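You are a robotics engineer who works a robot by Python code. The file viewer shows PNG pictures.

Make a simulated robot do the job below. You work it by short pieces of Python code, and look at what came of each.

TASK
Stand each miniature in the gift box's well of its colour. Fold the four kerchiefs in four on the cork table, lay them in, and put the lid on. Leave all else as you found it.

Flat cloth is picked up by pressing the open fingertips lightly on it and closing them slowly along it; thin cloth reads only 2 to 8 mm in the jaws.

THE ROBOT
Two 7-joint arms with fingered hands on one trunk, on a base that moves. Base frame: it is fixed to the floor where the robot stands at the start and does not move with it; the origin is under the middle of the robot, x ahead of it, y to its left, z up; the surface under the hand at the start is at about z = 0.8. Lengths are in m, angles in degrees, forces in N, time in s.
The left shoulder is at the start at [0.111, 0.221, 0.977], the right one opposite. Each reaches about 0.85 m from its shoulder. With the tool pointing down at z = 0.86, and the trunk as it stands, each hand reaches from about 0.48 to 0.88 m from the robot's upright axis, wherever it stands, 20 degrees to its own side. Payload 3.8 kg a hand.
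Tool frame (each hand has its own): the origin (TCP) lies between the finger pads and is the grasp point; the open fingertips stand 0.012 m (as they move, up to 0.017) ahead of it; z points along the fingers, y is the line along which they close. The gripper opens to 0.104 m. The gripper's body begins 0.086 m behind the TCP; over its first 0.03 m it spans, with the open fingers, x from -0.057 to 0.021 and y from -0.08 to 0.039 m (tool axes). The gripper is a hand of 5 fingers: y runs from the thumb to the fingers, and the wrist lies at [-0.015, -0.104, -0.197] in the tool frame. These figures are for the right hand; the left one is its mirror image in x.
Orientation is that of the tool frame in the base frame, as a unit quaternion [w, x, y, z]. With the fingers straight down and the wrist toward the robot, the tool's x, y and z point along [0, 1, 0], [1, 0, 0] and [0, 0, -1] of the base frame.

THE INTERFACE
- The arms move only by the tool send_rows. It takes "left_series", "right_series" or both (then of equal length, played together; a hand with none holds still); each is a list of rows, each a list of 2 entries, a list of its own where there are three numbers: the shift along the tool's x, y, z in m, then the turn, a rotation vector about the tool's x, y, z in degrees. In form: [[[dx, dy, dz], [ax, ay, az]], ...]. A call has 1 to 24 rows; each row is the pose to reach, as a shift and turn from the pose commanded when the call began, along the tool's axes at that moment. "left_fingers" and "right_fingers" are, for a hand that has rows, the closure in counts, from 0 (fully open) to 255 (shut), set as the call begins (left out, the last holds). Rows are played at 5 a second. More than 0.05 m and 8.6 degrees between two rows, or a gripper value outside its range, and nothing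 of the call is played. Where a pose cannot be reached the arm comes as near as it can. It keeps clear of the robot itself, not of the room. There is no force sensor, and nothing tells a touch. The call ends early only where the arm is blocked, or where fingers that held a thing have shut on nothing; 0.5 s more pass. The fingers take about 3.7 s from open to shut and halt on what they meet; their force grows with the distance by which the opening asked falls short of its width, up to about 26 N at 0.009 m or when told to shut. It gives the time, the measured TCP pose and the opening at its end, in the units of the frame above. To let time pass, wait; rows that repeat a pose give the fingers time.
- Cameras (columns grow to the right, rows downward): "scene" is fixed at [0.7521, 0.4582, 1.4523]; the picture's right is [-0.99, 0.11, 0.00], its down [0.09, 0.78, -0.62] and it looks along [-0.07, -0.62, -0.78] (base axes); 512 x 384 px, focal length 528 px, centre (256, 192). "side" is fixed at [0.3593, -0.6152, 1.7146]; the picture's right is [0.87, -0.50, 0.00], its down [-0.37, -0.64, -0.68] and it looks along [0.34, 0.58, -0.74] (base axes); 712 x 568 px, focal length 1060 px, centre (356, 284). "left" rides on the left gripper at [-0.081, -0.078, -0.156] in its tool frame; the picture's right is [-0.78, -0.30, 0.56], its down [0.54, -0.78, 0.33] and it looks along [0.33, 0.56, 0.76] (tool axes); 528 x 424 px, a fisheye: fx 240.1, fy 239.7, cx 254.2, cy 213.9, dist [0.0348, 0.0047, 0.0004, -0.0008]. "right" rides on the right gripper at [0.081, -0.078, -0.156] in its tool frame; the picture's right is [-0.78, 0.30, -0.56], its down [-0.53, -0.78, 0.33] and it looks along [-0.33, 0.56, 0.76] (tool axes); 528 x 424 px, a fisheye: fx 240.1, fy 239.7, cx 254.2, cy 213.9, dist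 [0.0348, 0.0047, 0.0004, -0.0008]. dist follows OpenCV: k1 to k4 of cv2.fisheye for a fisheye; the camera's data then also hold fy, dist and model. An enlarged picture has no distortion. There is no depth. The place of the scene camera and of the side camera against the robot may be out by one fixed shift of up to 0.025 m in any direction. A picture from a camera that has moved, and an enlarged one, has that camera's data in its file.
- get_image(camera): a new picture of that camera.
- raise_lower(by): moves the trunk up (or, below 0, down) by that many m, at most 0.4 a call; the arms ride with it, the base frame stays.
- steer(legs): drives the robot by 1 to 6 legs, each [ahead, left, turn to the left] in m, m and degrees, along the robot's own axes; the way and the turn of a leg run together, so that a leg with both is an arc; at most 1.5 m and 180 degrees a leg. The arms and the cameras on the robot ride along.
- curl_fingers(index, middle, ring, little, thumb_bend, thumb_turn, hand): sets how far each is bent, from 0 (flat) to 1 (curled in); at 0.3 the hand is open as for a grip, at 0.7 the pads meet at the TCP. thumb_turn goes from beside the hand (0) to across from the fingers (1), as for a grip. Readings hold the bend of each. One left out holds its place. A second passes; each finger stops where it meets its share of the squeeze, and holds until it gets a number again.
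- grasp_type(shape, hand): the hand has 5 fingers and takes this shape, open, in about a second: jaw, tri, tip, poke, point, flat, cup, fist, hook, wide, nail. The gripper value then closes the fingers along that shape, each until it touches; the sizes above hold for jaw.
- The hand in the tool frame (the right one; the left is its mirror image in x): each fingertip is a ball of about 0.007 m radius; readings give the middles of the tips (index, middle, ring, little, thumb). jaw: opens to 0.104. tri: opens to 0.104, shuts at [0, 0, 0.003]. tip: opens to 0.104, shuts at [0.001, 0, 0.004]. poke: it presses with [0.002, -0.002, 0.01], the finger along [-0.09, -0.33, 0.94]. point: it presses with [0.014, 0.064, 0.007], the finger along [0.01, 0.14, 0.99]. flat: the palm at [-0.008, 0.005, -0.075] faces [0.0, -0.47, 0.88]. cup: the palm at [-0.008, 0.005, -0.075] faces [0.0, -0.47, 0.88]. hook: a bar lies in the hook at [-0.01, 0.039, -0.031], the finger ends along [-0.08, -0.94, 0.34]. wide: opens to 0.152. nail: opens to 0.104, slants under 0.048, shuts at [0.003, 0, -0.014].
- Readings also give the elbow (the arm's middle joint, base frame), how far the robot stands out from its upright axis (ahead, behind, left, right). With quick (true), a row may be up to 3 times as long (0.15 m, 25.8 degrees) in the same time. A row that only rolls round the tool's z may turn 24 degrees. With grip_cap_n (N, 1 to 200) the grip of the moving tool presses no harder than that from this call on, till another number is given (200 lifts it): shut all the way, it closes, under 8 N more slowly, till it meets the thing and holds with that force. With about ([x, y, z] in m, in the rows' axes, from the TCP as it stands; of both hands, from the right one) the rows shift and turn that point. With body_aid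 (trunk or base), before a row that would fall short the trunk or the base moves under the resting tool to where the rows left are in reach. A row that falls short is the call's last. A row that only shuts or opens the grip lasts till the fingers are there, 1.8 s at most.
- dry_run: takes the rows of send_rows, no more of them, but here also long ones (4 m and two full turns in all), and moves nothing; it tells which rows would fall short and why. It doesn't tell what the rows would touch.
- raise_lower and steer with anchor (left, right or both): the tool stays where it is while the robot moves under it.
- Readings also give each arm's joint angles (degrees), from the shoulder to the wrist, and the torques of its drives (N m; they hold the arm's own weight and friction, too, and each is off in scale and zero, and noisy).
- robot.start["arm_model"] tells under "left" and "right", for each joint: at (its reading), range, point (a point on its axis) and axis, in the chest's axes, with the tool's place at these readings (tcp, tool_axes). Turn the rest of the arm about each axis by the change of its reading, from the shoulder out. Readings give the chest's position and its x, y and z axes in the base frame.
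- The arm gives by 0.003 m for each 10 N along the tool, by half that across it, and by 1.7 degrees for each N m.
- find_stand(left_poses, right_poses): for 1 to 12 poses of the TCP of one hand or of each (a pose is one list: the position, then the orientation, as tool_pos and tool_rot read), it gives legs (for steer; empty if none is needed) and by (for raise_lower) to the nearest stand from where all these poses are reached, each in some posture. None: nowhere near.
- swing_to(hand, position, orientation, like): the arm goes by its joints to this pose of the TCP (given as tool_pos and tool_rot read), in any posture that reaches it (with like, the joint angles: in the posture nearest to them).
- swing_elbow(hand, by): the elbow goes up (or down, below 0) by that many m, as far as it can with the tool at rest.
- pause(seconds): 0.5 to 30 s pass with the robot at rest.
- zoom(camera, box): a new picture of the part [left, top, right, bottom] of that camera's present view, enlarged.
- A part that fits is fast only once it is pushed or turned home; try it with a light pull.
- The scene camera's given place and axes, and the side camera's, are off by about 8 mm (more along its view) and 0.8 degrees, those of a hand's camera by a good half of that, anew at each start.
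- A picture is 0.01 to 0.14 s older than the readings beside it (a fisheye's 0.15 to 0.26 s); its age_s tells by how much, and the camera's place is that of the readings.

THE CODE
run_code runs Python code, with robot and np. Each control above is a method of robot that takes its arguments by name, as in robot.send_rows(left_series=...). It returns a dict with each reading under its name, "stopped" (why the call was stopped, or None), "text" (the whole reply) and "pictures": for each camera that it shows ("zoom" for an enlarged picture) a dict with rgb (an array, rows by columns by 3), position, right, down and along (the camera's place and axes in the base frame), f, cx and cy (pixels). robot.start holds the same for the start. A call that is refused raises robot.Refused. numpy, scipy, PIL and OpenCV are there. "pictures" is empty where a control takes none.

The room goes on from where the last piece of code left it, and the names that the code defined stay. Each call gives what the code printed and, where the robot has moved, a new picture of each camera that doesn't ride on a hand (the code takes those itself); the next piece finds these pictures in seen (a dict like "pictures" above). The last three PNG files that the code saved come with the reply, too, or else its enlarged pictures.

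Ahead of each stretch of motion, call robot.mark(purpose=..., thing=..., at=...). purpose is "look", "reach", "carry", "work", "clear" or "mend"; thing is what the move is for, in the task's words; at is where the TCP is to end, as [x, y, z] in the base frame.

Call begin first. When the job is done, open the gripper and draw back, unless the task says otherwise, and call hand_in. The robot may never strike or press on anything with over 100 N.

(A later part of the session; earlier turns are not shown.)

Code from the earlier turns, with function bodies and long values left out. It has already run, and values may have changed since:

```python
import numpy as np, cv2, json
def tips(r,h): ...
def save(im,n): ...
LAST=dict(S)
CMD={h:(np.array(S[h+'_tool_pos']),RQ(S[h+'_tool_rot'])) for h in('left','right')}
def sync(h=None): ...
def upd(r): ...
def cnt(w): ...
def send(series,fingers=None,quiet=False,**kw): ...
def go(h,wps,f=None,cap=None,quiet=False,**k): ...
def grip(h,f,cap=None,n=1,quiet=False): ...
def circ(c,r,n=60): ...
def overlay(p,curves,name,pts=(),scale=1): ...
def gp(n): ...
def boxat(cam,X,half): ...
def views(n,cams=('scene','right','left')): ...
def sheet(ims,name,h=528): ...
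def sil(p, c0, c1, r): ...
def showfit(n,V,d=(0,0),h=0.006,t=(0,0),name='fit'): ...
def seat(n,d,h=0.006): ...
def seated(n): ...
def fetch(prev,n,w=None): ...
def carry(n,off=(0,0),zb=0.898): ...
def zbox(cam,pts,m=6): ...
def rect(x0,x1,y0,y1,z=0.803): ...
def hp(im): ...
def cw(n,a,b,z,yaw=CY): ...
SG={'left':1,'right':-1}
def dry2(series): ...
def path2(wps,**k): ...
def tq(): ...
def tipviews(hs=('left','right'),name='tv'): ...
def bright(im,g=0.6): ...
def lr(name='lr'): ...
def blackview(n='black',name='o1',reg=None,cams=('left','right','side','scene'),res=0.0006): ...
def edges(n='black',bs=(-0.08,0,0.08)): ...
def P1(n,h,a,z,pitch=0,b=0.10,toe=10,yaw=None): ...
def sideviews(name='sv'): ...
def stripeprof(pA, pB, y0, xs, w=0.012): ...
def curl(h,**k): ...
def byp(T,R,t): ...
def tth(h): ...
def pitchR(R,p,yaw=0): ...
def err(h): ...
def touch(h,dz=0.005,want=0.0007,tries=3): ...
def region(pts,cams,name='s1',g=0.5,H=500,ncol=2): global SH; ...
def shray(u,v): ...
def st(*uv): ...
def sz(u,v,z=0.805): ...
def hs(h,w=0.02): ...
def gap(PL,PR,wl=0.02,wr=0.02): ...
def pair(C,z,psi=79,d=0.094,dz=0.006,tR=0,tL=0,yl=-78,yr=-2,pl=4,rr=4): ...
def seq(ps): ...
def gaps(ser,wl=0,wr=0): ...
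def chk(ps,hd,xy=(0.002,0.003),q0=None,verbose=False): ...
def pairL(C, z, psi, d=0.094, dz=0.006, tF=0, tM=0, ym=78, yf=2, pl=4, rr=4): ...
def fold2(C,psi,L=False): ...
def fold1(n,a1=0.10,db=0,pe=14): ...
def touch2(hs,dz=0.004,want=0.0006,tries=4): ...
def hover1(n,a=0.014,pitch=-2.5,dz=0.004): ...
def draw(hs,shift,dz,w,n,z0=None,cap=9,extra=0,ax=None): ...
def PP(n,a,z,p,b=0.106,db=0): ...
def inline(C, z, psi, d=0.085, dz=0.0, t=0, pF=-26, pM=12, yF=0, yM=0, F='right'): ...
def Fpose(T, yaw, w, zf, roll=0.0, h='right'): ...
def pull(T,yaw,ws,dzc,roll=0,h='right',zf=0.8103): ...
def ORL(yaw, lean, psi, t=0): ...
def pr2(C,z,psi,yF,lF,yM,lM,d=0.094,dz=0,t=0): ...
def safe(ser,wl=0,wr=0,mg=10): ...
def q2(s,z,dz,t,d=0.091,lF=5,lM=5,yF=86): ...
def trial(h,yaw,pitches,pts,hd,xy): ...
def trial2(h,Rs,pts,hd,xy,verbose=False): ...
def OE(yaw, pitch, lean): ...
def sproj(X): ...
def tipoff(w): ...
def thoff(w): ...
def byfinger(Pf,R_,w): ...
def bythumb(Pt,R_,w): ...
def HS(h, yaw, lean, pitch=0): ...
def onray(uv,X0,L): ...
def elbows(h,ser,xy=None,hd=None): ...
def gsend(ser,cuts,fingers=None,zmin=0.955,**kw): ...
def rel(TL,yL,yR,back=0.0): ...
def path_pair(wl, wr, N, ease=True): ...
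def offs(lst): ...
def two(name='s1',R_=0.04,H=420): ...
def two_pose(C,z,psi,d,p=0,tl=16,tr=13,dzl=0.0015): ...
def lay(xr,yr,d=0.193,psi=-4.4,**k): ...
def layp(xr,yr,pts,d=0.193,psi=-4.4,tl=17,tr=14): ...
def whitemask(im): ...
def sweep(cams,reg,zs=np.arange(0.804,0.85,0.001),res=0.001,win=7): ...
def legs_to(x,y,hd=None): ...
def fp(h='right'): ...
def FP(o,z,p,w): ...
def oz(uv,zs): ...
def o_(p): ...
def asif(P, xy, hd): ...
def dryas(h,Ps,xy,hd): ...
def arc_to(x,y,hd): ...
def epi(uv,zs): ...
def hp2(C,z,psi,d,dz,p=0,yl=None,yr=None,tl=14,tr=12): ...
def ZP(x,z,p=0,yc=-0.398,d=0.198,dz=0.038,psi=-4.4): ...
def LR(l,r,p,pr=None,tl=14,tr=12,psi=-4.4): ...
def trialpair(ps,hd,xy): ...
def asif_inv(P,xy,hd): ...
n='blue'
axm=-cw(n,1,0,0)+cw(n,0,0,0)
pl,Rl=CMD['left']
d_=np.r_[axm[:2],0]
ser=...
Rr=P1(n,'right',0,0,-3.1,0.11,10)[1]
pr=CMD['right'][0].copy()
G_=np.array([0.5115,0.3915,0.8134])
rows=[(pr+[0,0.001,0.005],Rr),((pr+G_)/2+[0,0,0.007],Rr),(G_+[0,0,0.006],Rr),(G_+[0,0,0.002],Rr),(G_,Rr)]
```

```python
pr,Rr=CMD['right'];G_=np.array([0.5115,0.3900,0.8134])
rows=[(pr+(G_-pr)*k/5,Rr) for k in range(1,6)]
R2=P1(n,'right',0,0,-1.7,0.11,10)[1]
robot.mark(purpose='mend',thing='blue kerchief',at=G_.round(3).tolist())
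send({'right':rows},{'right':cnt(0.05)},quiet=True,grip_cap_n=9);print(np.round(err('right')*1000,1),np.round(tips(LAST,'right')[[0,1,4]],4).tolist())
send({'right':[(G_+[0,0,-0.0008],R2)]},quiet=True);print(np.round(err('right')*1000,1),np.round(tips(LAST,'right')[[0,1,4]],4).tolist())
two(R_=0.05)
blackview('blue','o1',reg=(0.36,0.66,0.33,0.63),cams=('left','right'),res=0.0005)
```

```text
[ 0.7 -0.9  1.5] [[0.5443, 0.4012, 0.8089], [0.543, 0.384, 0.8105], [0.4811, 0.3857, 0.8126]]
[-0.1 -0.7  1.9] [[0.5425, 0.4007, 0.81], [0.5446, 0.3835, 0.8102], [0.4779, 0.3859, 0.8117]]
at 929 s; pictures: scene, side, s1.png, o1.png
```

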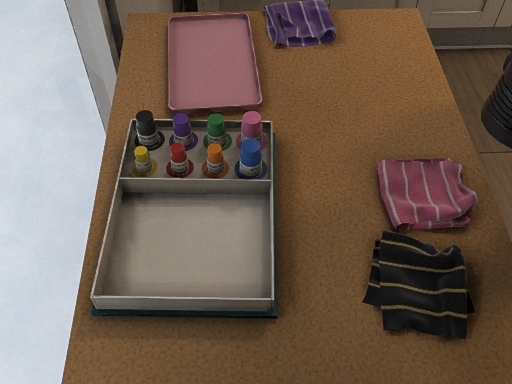

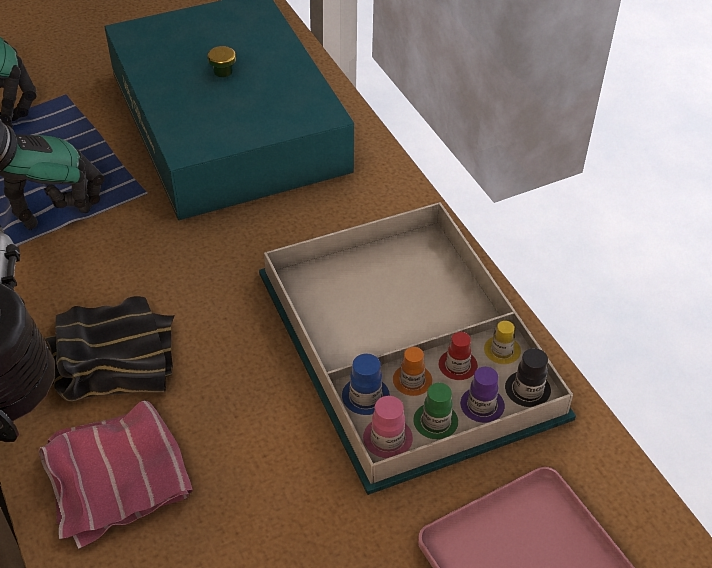

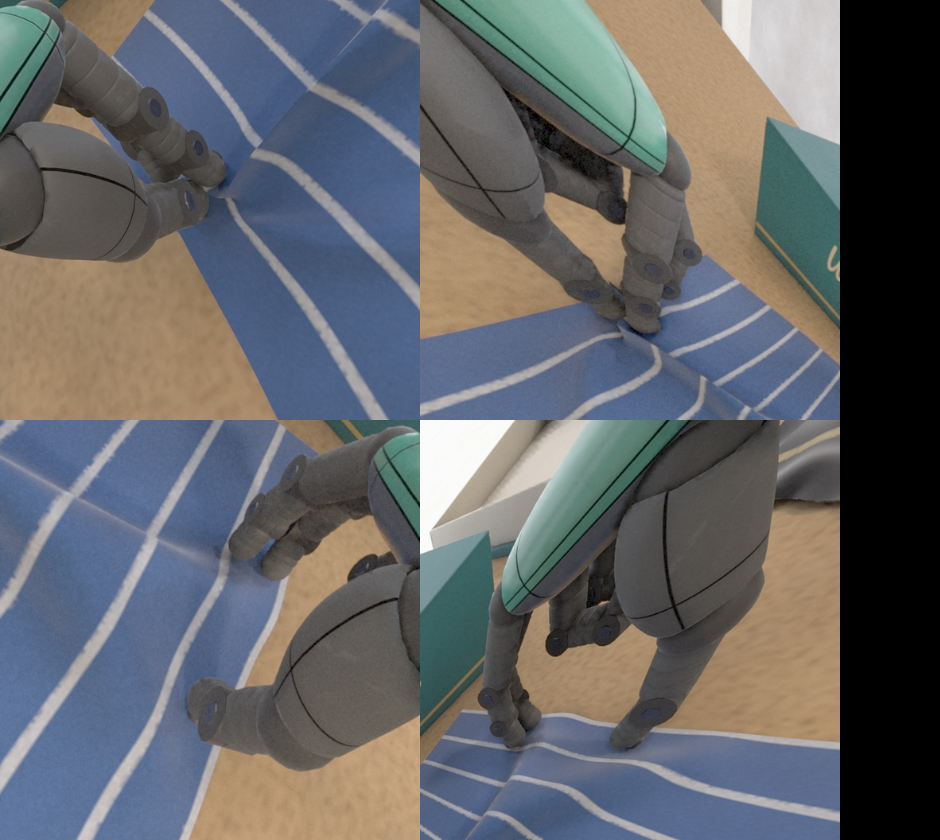

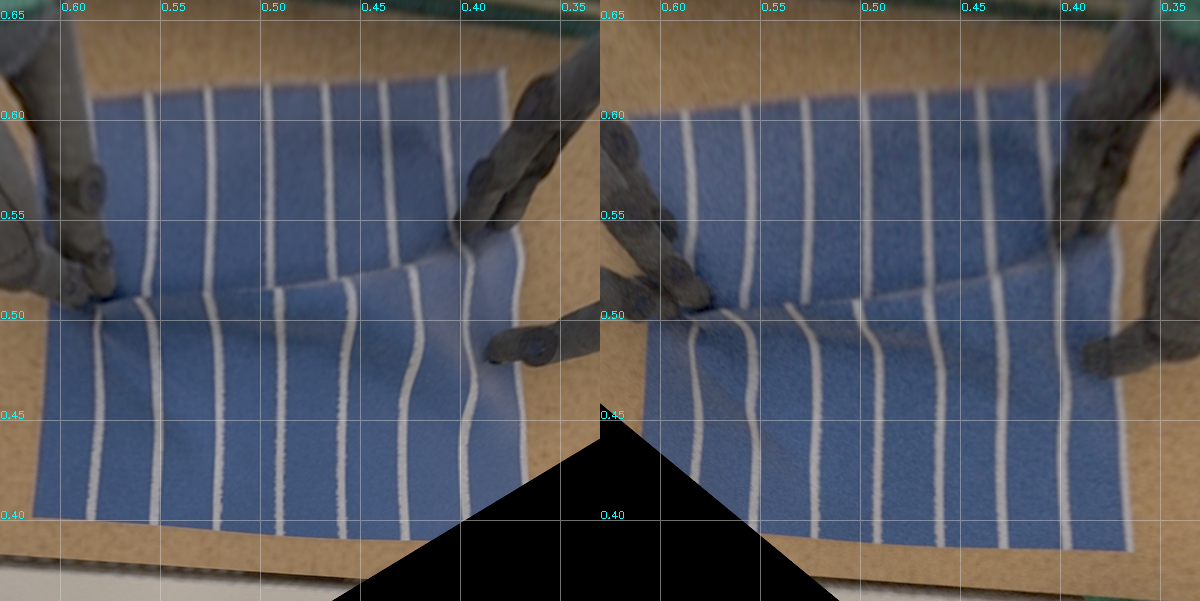

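```python
robot.mark(purpose='work',thing='blue kerchief',at=(G_-[0.02,0,0]).round(3).tolist())
draw(['right'],0.014,-0.0009,0.021,5)
two(R_=0.05)
blackview('blue','o1',reg=(0.36,0.66,0.33,0.63),cams=('left','right'),res=0.0005)
```

```text
right t 930.9 None open 0.0168 err [ 0.6 -0.7  1.4] [[0.5092, 0.3964, 0.8097], [0.5117, 0.3805, 0.8096], [0.4867, 0.3864, 0.8126]]
at 931 s; pictures: scene, side, s1.png, o1.png
```

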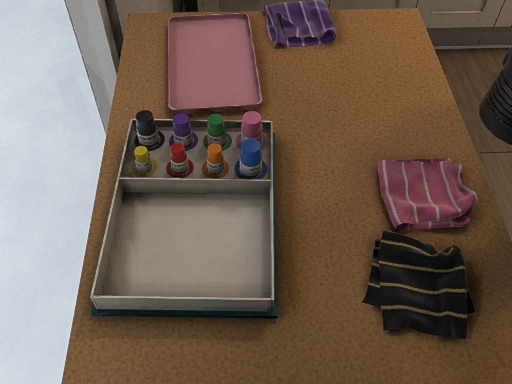

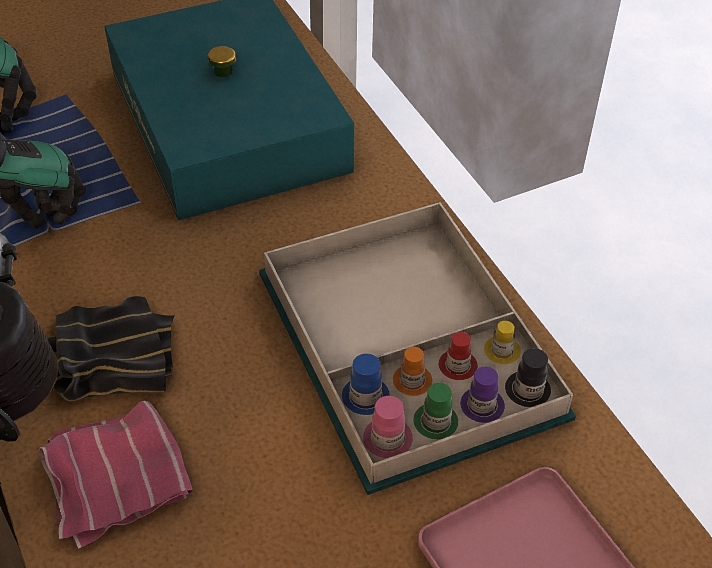

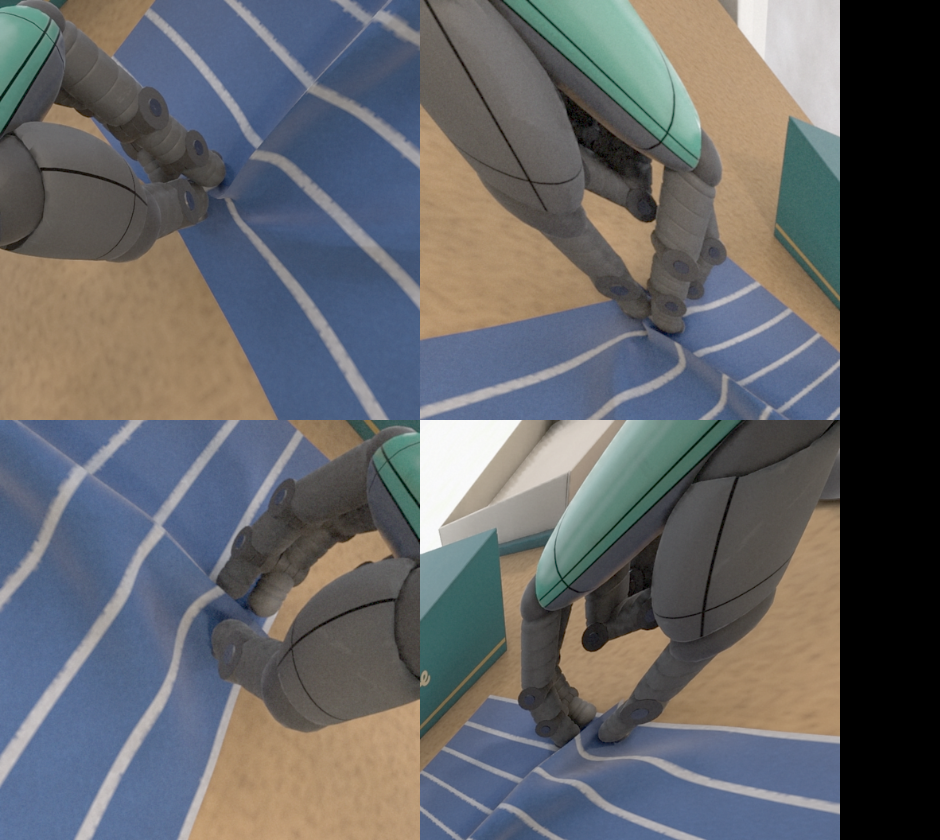

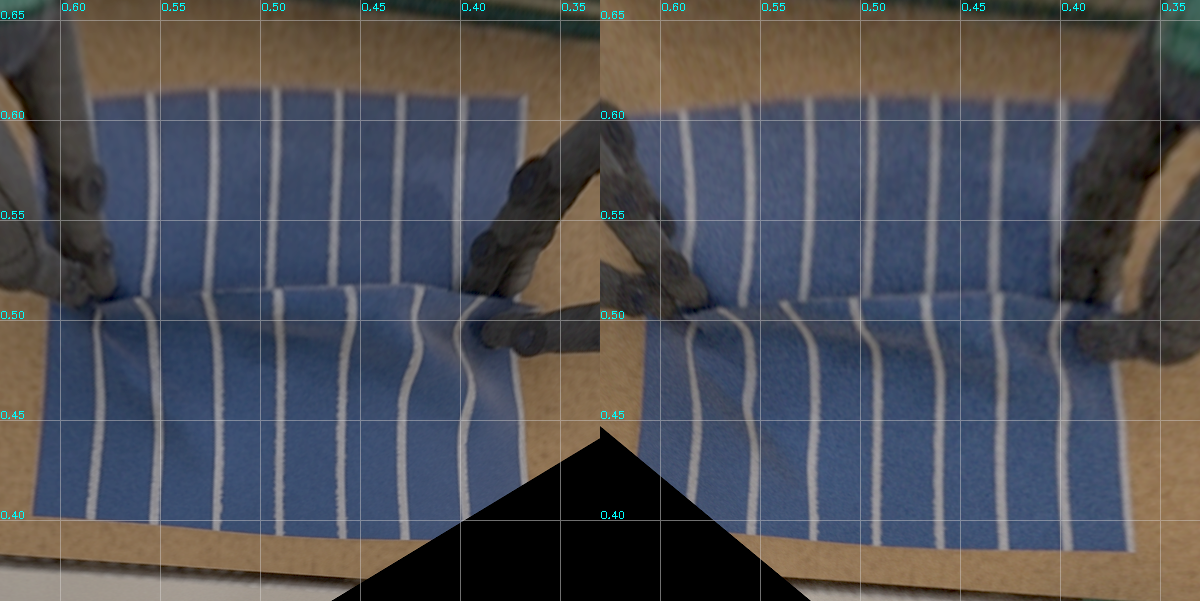

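```python
draw(['right'],0.0065,0.0002,0,3,extra=2)
ser={h:[(CMD[h][0]+[0,0,z],CMD[h][1]) for z in (0.003,0.010,0.020,0.028,0.031)] for h in SG}
r=send(ser,{'left':255,'right':255},quiet=True,grip_cap_n=14)
for h in SG: print(h,r['stopped'],LAST[h+'_opening'],np.round(err(h)*1000,1),np.round(tips(LAST,h)[[0,1,4]],4).tolist())
two(R_=0.05)
```

```text
right t 932.5 None open 0.0066 err [ 0.  -1.1  1.9] [[0.4985, 0.3968, 0.8106], [0.4985, 0.3786, 0.8114], [0.4859, 0.3881, 0.8134]]
left None 0.0 [ 0.  -0.9 -0.1] [[0.5083, 0.582, 0.843], [0.5277, 0.5928, 0.8407], [0.5125, 0.5908, 0.8419]]
right None 0.0031 [ 0.8 -0.6  0.7] [[0.4984, 0.3968, 0.839], [0.496, 0.3781, 0.8414], [0.4867, 0.3886, 0.8432]]
at 935 s; pictures: scene, side, s1.png
```

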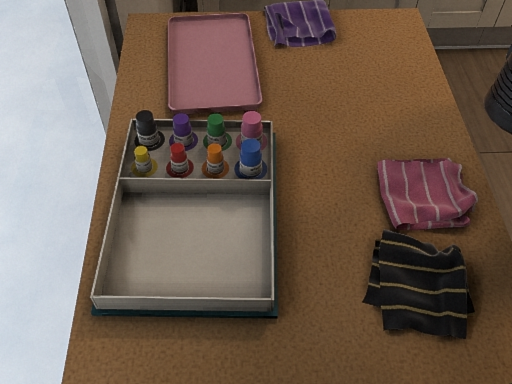

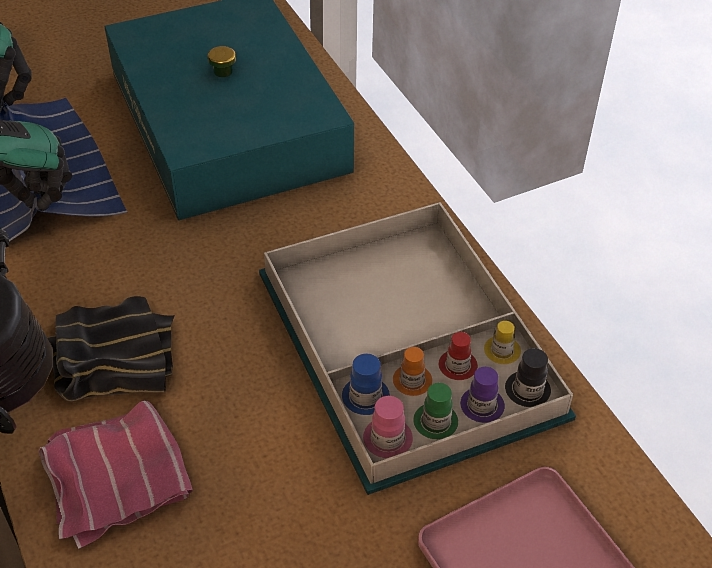

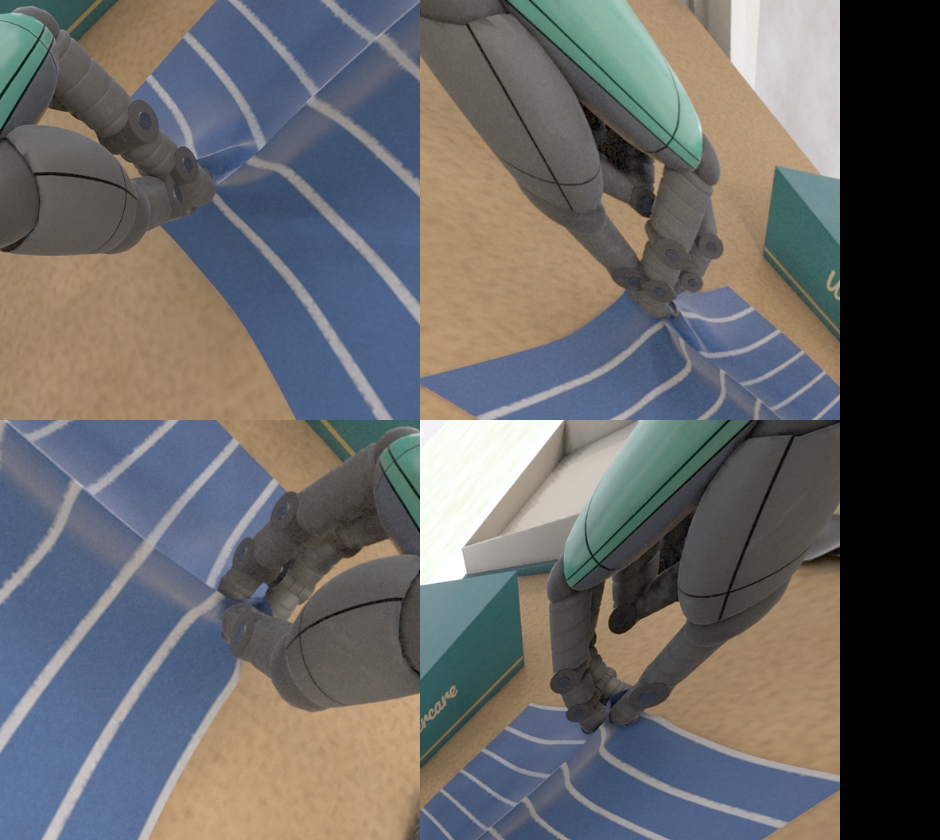

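```python
c0=(CMD['left'][0]+CMD['right'][0])/2;print(c0,np.linalg.norm(CMD['left'][0]-CMD['right'][0]))
ps=[two_pose(c0+[0,-0.003,0],0.895,-5,0.209,0,11,10),two_pose(c0+[-0.005,-0.012,0],0.958,-4.4,0.216,0,11,10)]
ser=path_pair([p['left'] for p in ps],[p['right'] for p in ps],9)
if safe(ser,0,0):
    robot.mark(purpose='work',thing='blue kerchief',at=ps[-1]['right'][0].round(3).tolist())
    send(ser,quiet=True);print(LAST['stopped'],LAST['left_opening'],LAST['right_opening'])
pl,pr=CMD['left'][0],CMD['right'][0]
region([pl+[0,0.02,0.01],pr+[0,-0.02,0.01],pl+[0.05,0.03,-0.15],pl+[-0.05,0.03,-0.15],pr+[0.05,-0.03,-0.15],pr+[-0.05,-0.03,-0.15]],['left','right','side'],'s1',H=640,g=0.55)
```

```text
[0.5024 0.4883 0.8439] 0.20188699108404068
gap 13 ['every row is in reach']
None 0.0 0.0031
at 939 s; pictures: scene, side, s1.png
```

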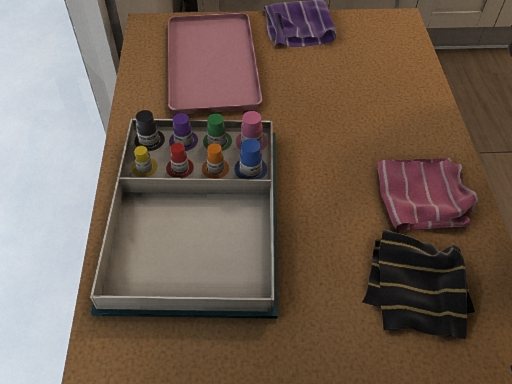

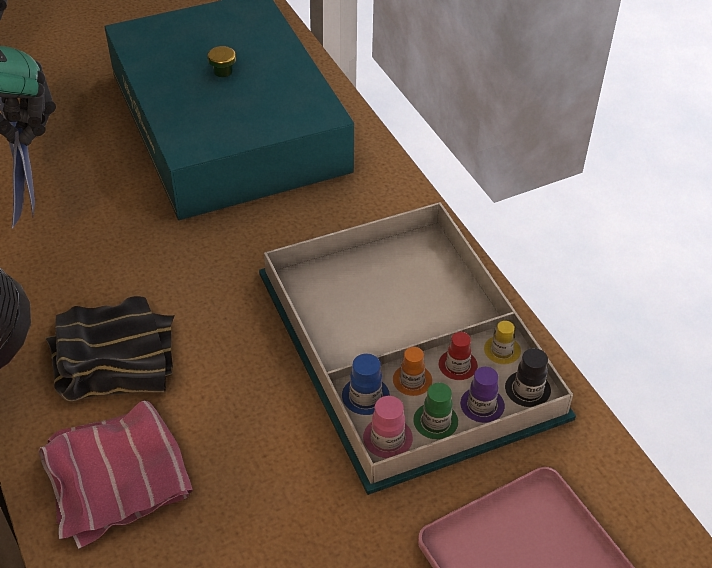

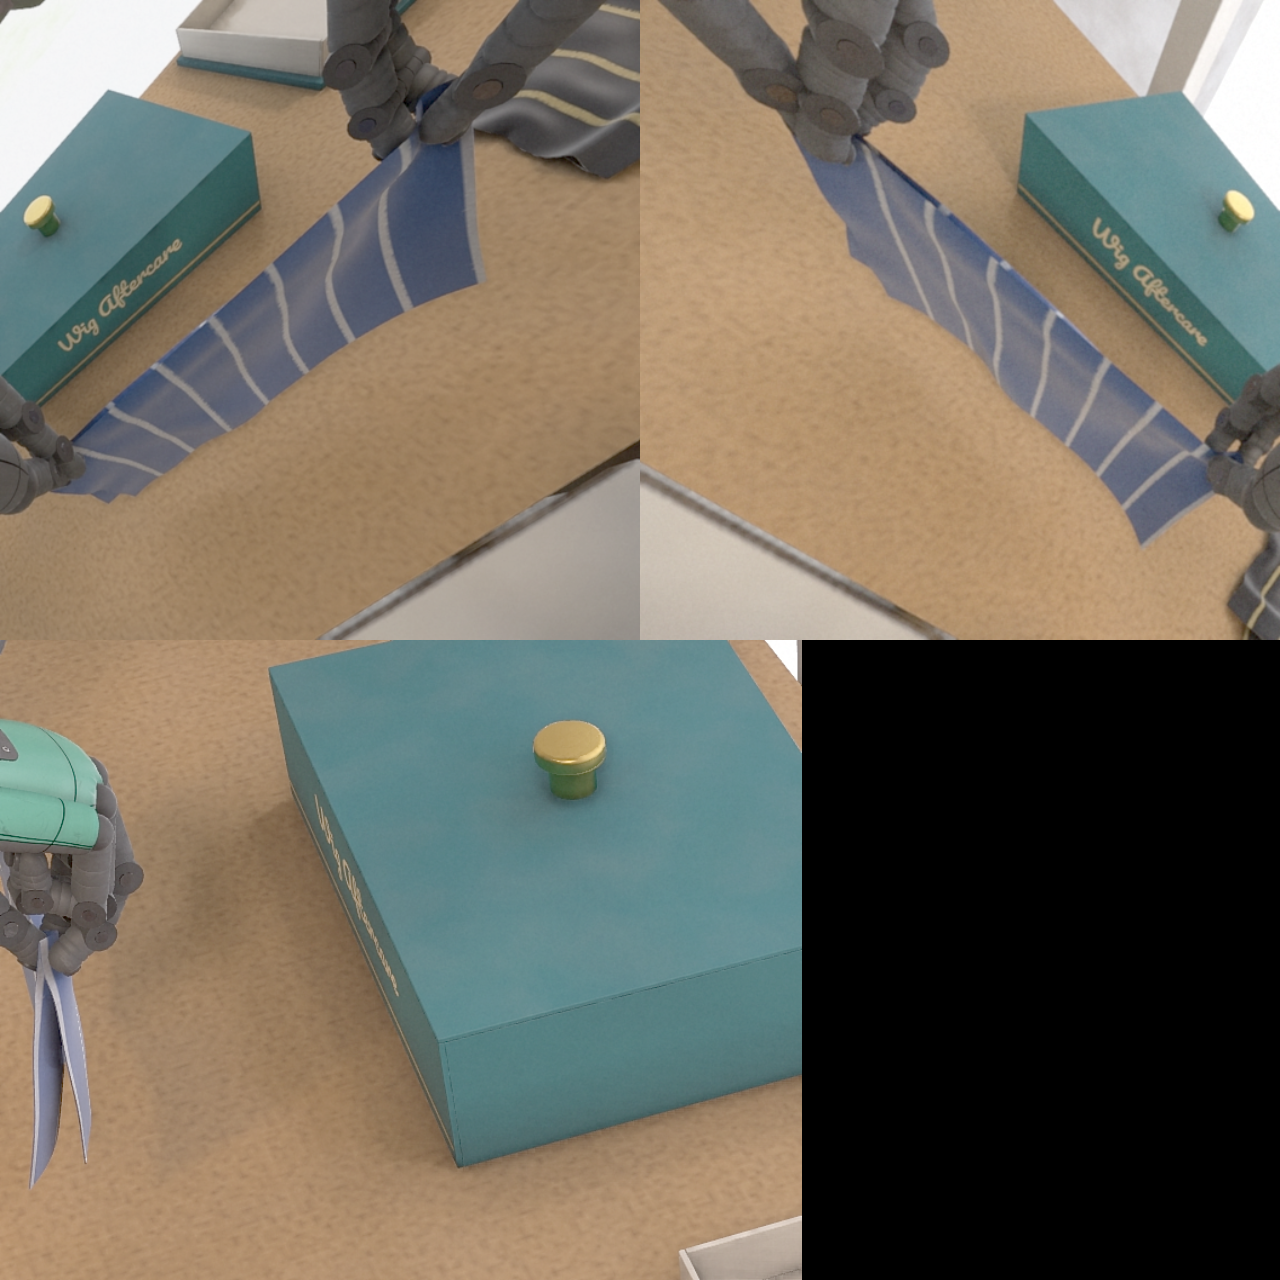

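```python
nr=st((485,283),(1143,546),(31,1188));print('near right',nr)
o,d=shray(87,1163);t=(nr[0][1]-o[1])/d[1];print('far right at same y',(o+d*t).round(4))
print('near left',st((110,503),(850,258)),st((135,494),(886,294)))
print('knob top',st((38,211),(1238,205),(569,742)))
print('lid near-right top',st((251,133),(443,1041)),'bottom',st((261,208),(459,1166)),'near-left top',st((1026,115),(270,668)),'bottom',st((1019,188),(292,792)),'far-left top',sz(1182,93,0.88),'far-right top',sz(107,91,0.88))
region(rect(0.62,0.93,0.27,0.65,0.805)+rect(0.62,0.93,0.27,0.65,0.92),['side','left','right'],'s2',H=640,g=0.55)
```

```text
near right (array([0.4551, 0.3498, 0.848 ]), [np.float64(1.0), np.float64(0.7), np.float64(0.6)])
far right at same y [0.481  0.3498 0.8512]
near left (array([0.508 , 0.6022, 0.8578]), [np.float64(4.8), np.float64(4.8)]) (array([0.5095, 0.5879, 0.8341]), [np.float64(3.5), np.float64(3.5)])
knob top (array([0.7746, 0.4576, 0.9094]), [np.float64(1.5), np.float64(1.6), np.float64(2.1)])
lid near-right top (array([0.6423, 0.3139, 0.8815]), [np.float64(0.8), np.float64(0.8)]) bottom (array([0.6413, 0.315 , 0.803 ]), [np.float64(0.2), np.float64(0.2)]) near-left top (array([0.6791, 0.6288, 0.8833]), [np.float64(2.4), np.float64(2.4)]) bottom (array([0.678 , 0.6264, 0.8085]), [np.float64(0.3), np.float64(0.3)]) far-left top [0.9109 0.5989 0.88  ] far-right top [0.8714 0.2868 0.88  ]
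at 943 s; pictures: s2.png
```

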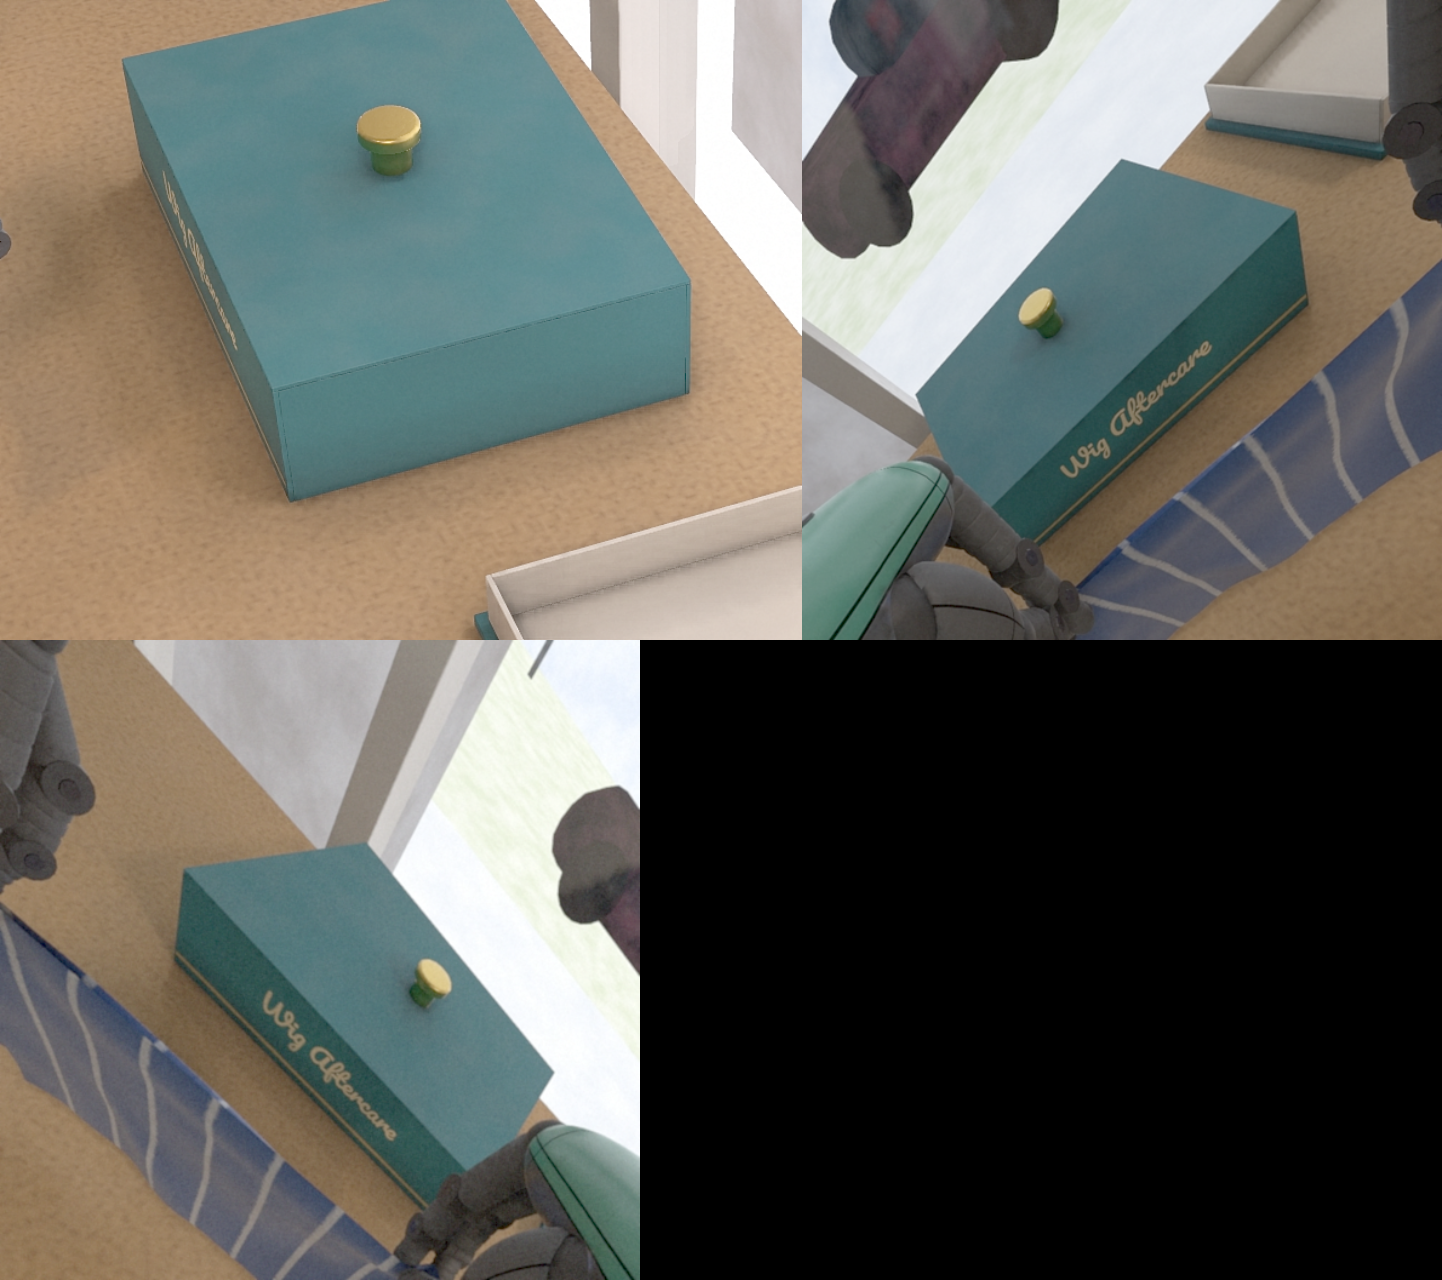

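```python
LID=dict(nr=(0.642,0.314),nl=(0.679,0.628),fr=(0.8714,0.287),fl=(0.911,0.599),top=0.882,knob=(0.7755,0.457,0.909))
xy,hd=(-0.10,0.0),-29;dd=0.217
L=layp(0.440,-0.4835,[(-0.175,0,0.978,0),(-0.173,0,0.865,-4),(-0.145,0,0.842,-8),(-0.09,0,0.832,-10),(0,0,0.821,-10)],d=dd,tl=11,tr=10)
print(L[0]['left'][0],L[0]['right'][0]);print(trialpair(L,hd,xy))
for h in SG: print(h,dryas(h,[p[h] for p in L],xy,hd))
E={h:asif(L[0][h],xy,hd) for h in SG}
cE=(E['left'][0]+E['right'][0])/2;psiE=-4.4+LAST['robot x, y, heading'][2]-hd;c0=(CMD['left'][0]+CMD['right'][0])/2;print(cE,psiE)
ps=[two_pose(c0+(cE-c0)*u+[-0.02*np.sin(np.pi*u),0,0],0.958+0.02*min(1,u*4),-4.4+(psiE+4.4)*u,dd,0,11,10) for u in (0.25,0.5,0.75,1)]
ser=path_pair([p['left'] for p in ps],[p['right'] for p in ps],20)
print({h:elbows(h,ser[h][::4]) for h in SG},safe(ser,0,0))
```

```text
[ 0.2822 -0.2537  0.9795] [ 0.2655 -0.4701  0.978 ]
l: err 0.0 margin (17, 'j6') elbow 92-116 | r: err 0.0 margin (32, 'j4') elbow 65-112
left ['left hand would fall short: row 1, 2, 3, 4, 5 (row 1: the arm would meet the other arm; short by 0.288 m and 29.0 degrees; another posture of the arm reaches the last pose; with body_aid the robot looks for a place from which the ']
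right ['every row is in reach']
[0.4959 0.0414 0.9787] 42.0
gap 28 ['every row is in reach']
{'left': [(np.float64(1.043), -76, 0), (np.float64(1.045), -75, 0), (np.float64(1.06), -80, 0), (np.float64(1.1), -88, 0), (np.float64(1.148), -95, 0)], 'right': [(np.float64(1.09), -94, 0), (np.float64(1.095), -93, 0), (np.float64(1.075), -89, 0), (np.float64(1.046), -84, 0), (np.float64(1.022), -81, 0)]} True
at 946 s; pictures: scene, side
```

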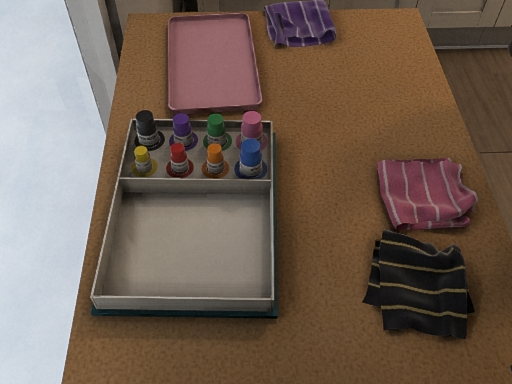

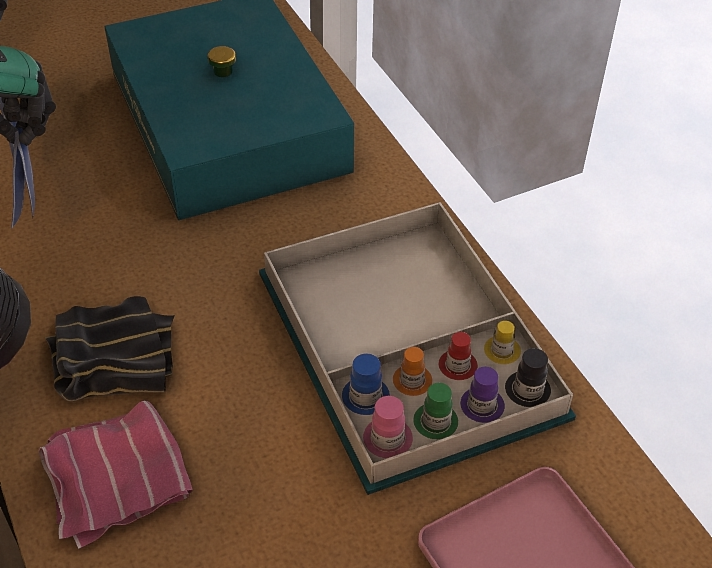

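```python
import inspect
from PIL import Image
a=robot.get_image(camera='side')['pictures']['side']['rgb'];b=robot.get_image(camera='scene')['pictures']['scene']['rgb']
Image.fromarray(a).save('/tmp/a.png');Image.fromarray(b).save('/tmp/b.png')
print([ (np.round(ser['left'][i][0],3),np.round(ser['right'][i][0],3)) for i in (0,5,10,15,19)])
```

```text
[(array([0.501, 0.572, 0.963]), array([0.49 , 0.356, 0.961])), (array([0.464, 0.455, 0.979]), array([0.498, 0.241, 0.978])), (array([0.436, 0.325, 0.979]), array([0.519, 0.124, 0.978])), (array([0.425, 0.189, 0.979]), array([0.55 , 0.013, 0.978])), (array([0.423, 0.122, 0.979]), array([ 0.568, -0.039,  0.978]))]
at 949 s; pictures: a.png, b.png
```

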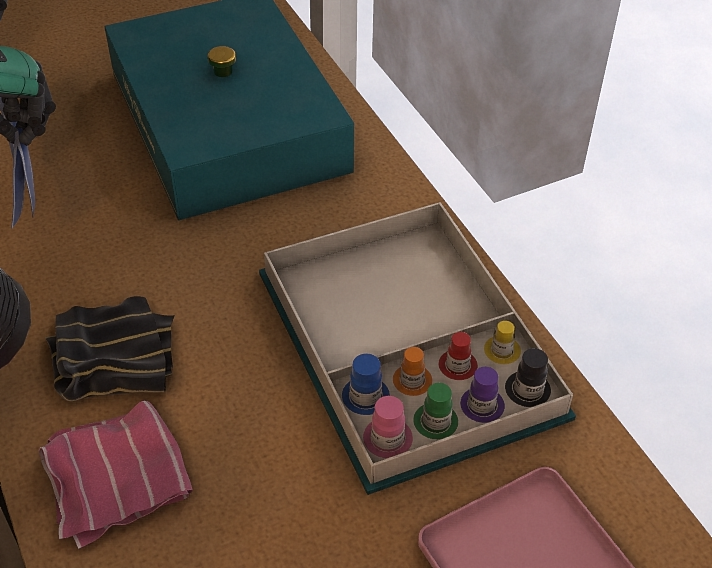

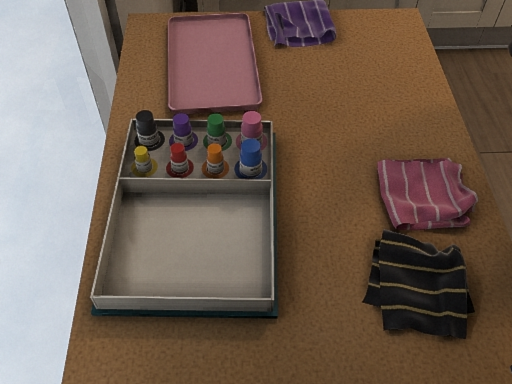

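```python
print(safe(ser))
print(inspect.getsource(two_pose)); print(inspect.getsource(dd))
print([np.round(L[-1][h][0],4) for h in SG])
print(elbows('left',ser['left'])[::3],elbows('right',ser['right'])[::3])
```

```text
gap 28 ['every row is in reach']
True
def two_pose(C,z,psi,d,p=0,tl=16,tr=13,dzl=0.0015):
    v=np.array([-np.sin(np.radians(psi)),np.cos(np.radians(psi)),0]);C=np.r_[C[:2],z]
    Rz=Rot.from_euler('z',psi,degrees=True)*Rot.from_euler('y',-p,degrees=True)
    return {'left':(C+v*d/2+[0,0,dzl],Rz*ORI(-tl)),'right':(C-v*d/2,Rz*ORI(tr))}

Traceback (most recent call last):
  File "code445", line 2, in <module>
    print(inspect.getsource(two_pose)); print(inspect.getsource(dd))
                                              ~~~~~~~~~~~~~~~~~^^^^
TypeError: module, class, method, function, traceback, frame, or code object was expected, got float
at 953 s; pictures: scene, side
```

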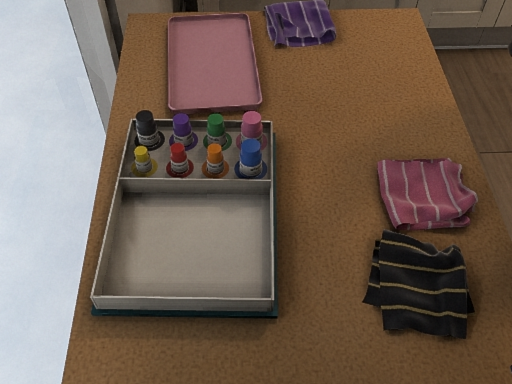

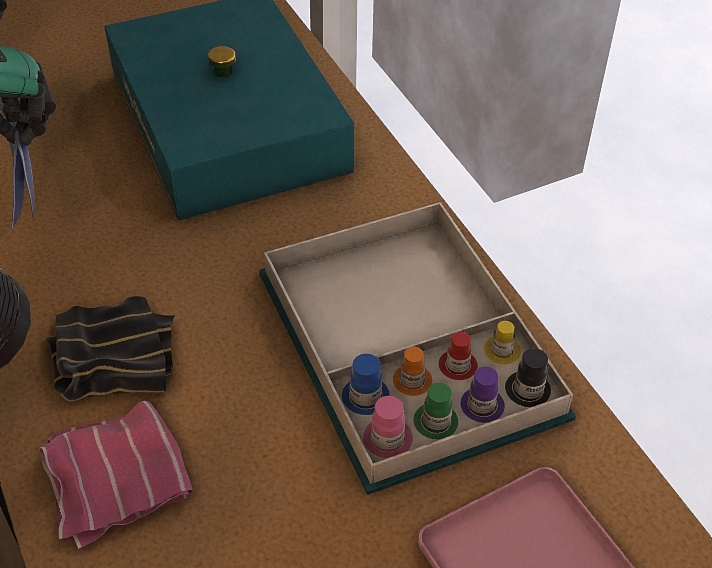

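```python
print(dd)
for P in L: print([np.round(P[h][0],4) for h in SG])
print(elbows('left',ser['left'])[::3],elbows('right',ser['right'])[::3])
print([np.round(asif(L[0][h],xy,hd)[0],3) for h in SG],[np.round(ser[h][-1][0],3) for h in SG])
print(trialpair(L,hd,xy))
```

```text
0.217
[array([ 0.2822, -0.2537,  0.9795]), array([ 0.2655, -0.4701,  0.978 ])]
[array([ 0.2842, -0.2539,  0.8665]), array([ 0.2675, -0.4702,  0.865 ])]
[array([ 0.3121, -0.256 ,  0.8435]), array([ 0.2954, -0.4724,  0.842 ])]
[array([ 0.3669, -0.2602,  0.8335]), array([ 0.3503, -0.4766,  0.832 ])]
[array([ 0.4566, -0.2671,  0.8225]), array([ 0.44  , -0.4835,  0.821 ])]
[(np.float64(1.043), -76, 0), (np.float64(1.045), -75, 0), (np.float64(1.051), -77, 0), (np.float64(1.07), -81, 0), (np.float64(1.102), -87, 0), (np.float64(1.139), -93, 0), (np.float64(1.158), -96, 0)] [(np.float64(1.09), -94, 0), (np.float64(1.097), -94, 0), (np.float64(1.088), -91, 0), (np.float64(1.069), -88, 0), (np.float64(1.047), -84, 0), (np.float64(1.028), -81, 0), (np.float64(1.019), -80, 0)]
[array([0.423, 0.122, 0.979]), array([ 0.568, -0.039,  0.978])] [array([0.423, 0.122, 0.979]), array([ 0.568, -0.039,  0.978])]
l: err 0.0 margin (17, 'j6') elbow 92-116 | r: err 0.0 margin (32, 'j4') elbow 65-112
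at 953 s; pictures: none, as the robot has not moved
```

```python
robot.mark(purpose='carry',thing='blue kerchief',at=[0.44,-0.4835,0.821])
r=send(ser)
if not r['stopped']:
    r=upd(robot.steer(legs=[arc_to(*xy,hd)]));sync();print(r['stopped'],LAST['robot x, y, heading'],{h:CMD[h][0] for h in SG})
s2=path_pair([P['left'] for P in L],[P['right'] for P in L],18)
print(safe(s2))
```

```text
t=957.5 stopped=None
 left: pos [0.423, 0.1208, 0.9796] err_mm [-0.3 -1.2  0.1] rot_err [ 0.3 -0.  -0.2] open 0.0 q [150.6, 17.8, -90.0, 109.0, 93.7, -98.1, 101.8]
 right: pos [0.568, -0.0403, 0.9778] err_mm [-0.5 -1.  -0.2] rot_err [ 0.2 -0.1 -0.1] open 0.0031 q [125.0, 68.8, -72.9, 107.7, 100.0, -80.1, 8.1] left joints allow a turn about the tool's z of: [200.0, -80.0] right joints allow a turn about the tool's z of: [160.0, -90.0]
None [-0.0945, -0.0045, -29.1] {'left': array([ 0.2835, -0.2534,  0.9792]), 'right': array([ 0.2672, -0.4695,  0.9771])}
gap 29 ['every row is in reach']
True
at 960 s; pictures: scene, side
```

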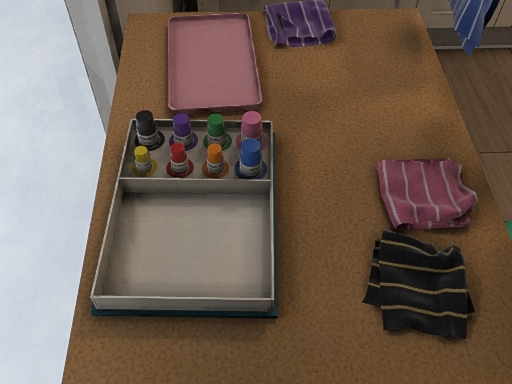

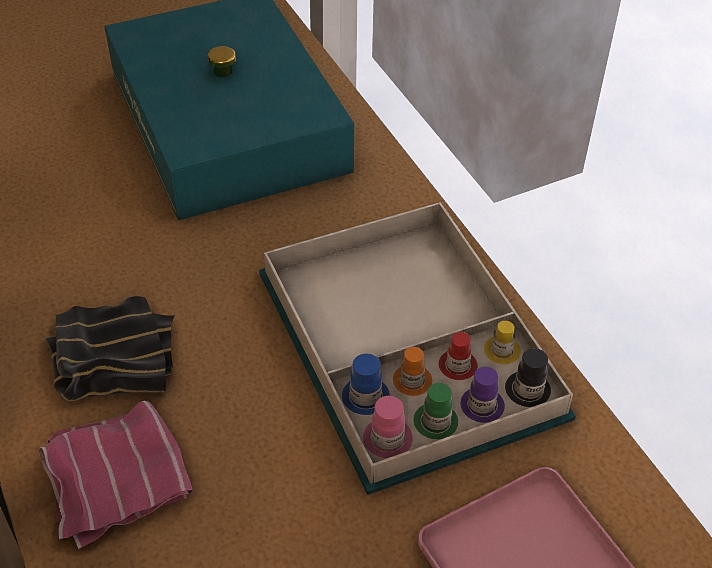

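```python
ims=[robot.get_image(camera=c)['pictures'][c]['rgb'] for c in('left','right')]
save(bright(np.hstack(ims),0.7),'a')
print(LAST['left_opening'],LAST['right_opening'])
```

```text
0.0 0.0031
at 964 s; pictures: a.png
```

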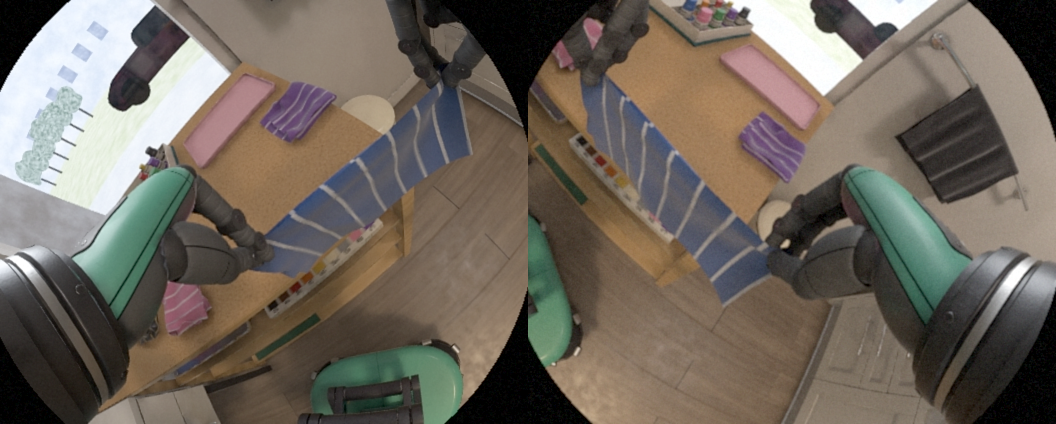

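```python
robot.mark(purpose='work',thing='blue kerchief',at=[0.44,-0.4835,0.821])
ok=gsend(s2,[9])
ims=[robot.get_image(camera=c)['pictures'][c]['rgb'] for c in('left','right')]
save(bright(np.hstack(ims),0.7),'a')
blackview(name='o1',reg=(0.27,0.66,-0.56,-0.19),cams=('left','right','scene'),res=0.0008)
print(LAST['left_opening'],LAST['right_opening'])
```

```text
9 None {'left': (1.1091, [84.1, -87.1, 109.1]), 'right': (0.9889, [92.3, -70.8, 8.1])}
18 None {'left': (1.0649, [80.7, -77.0, 82.9]), 'right': (0.988, [90.8, -71.1, -2.3])}
0.0 0.0031
at 969 s; pictures: scene, side, a.png, o1.png
```

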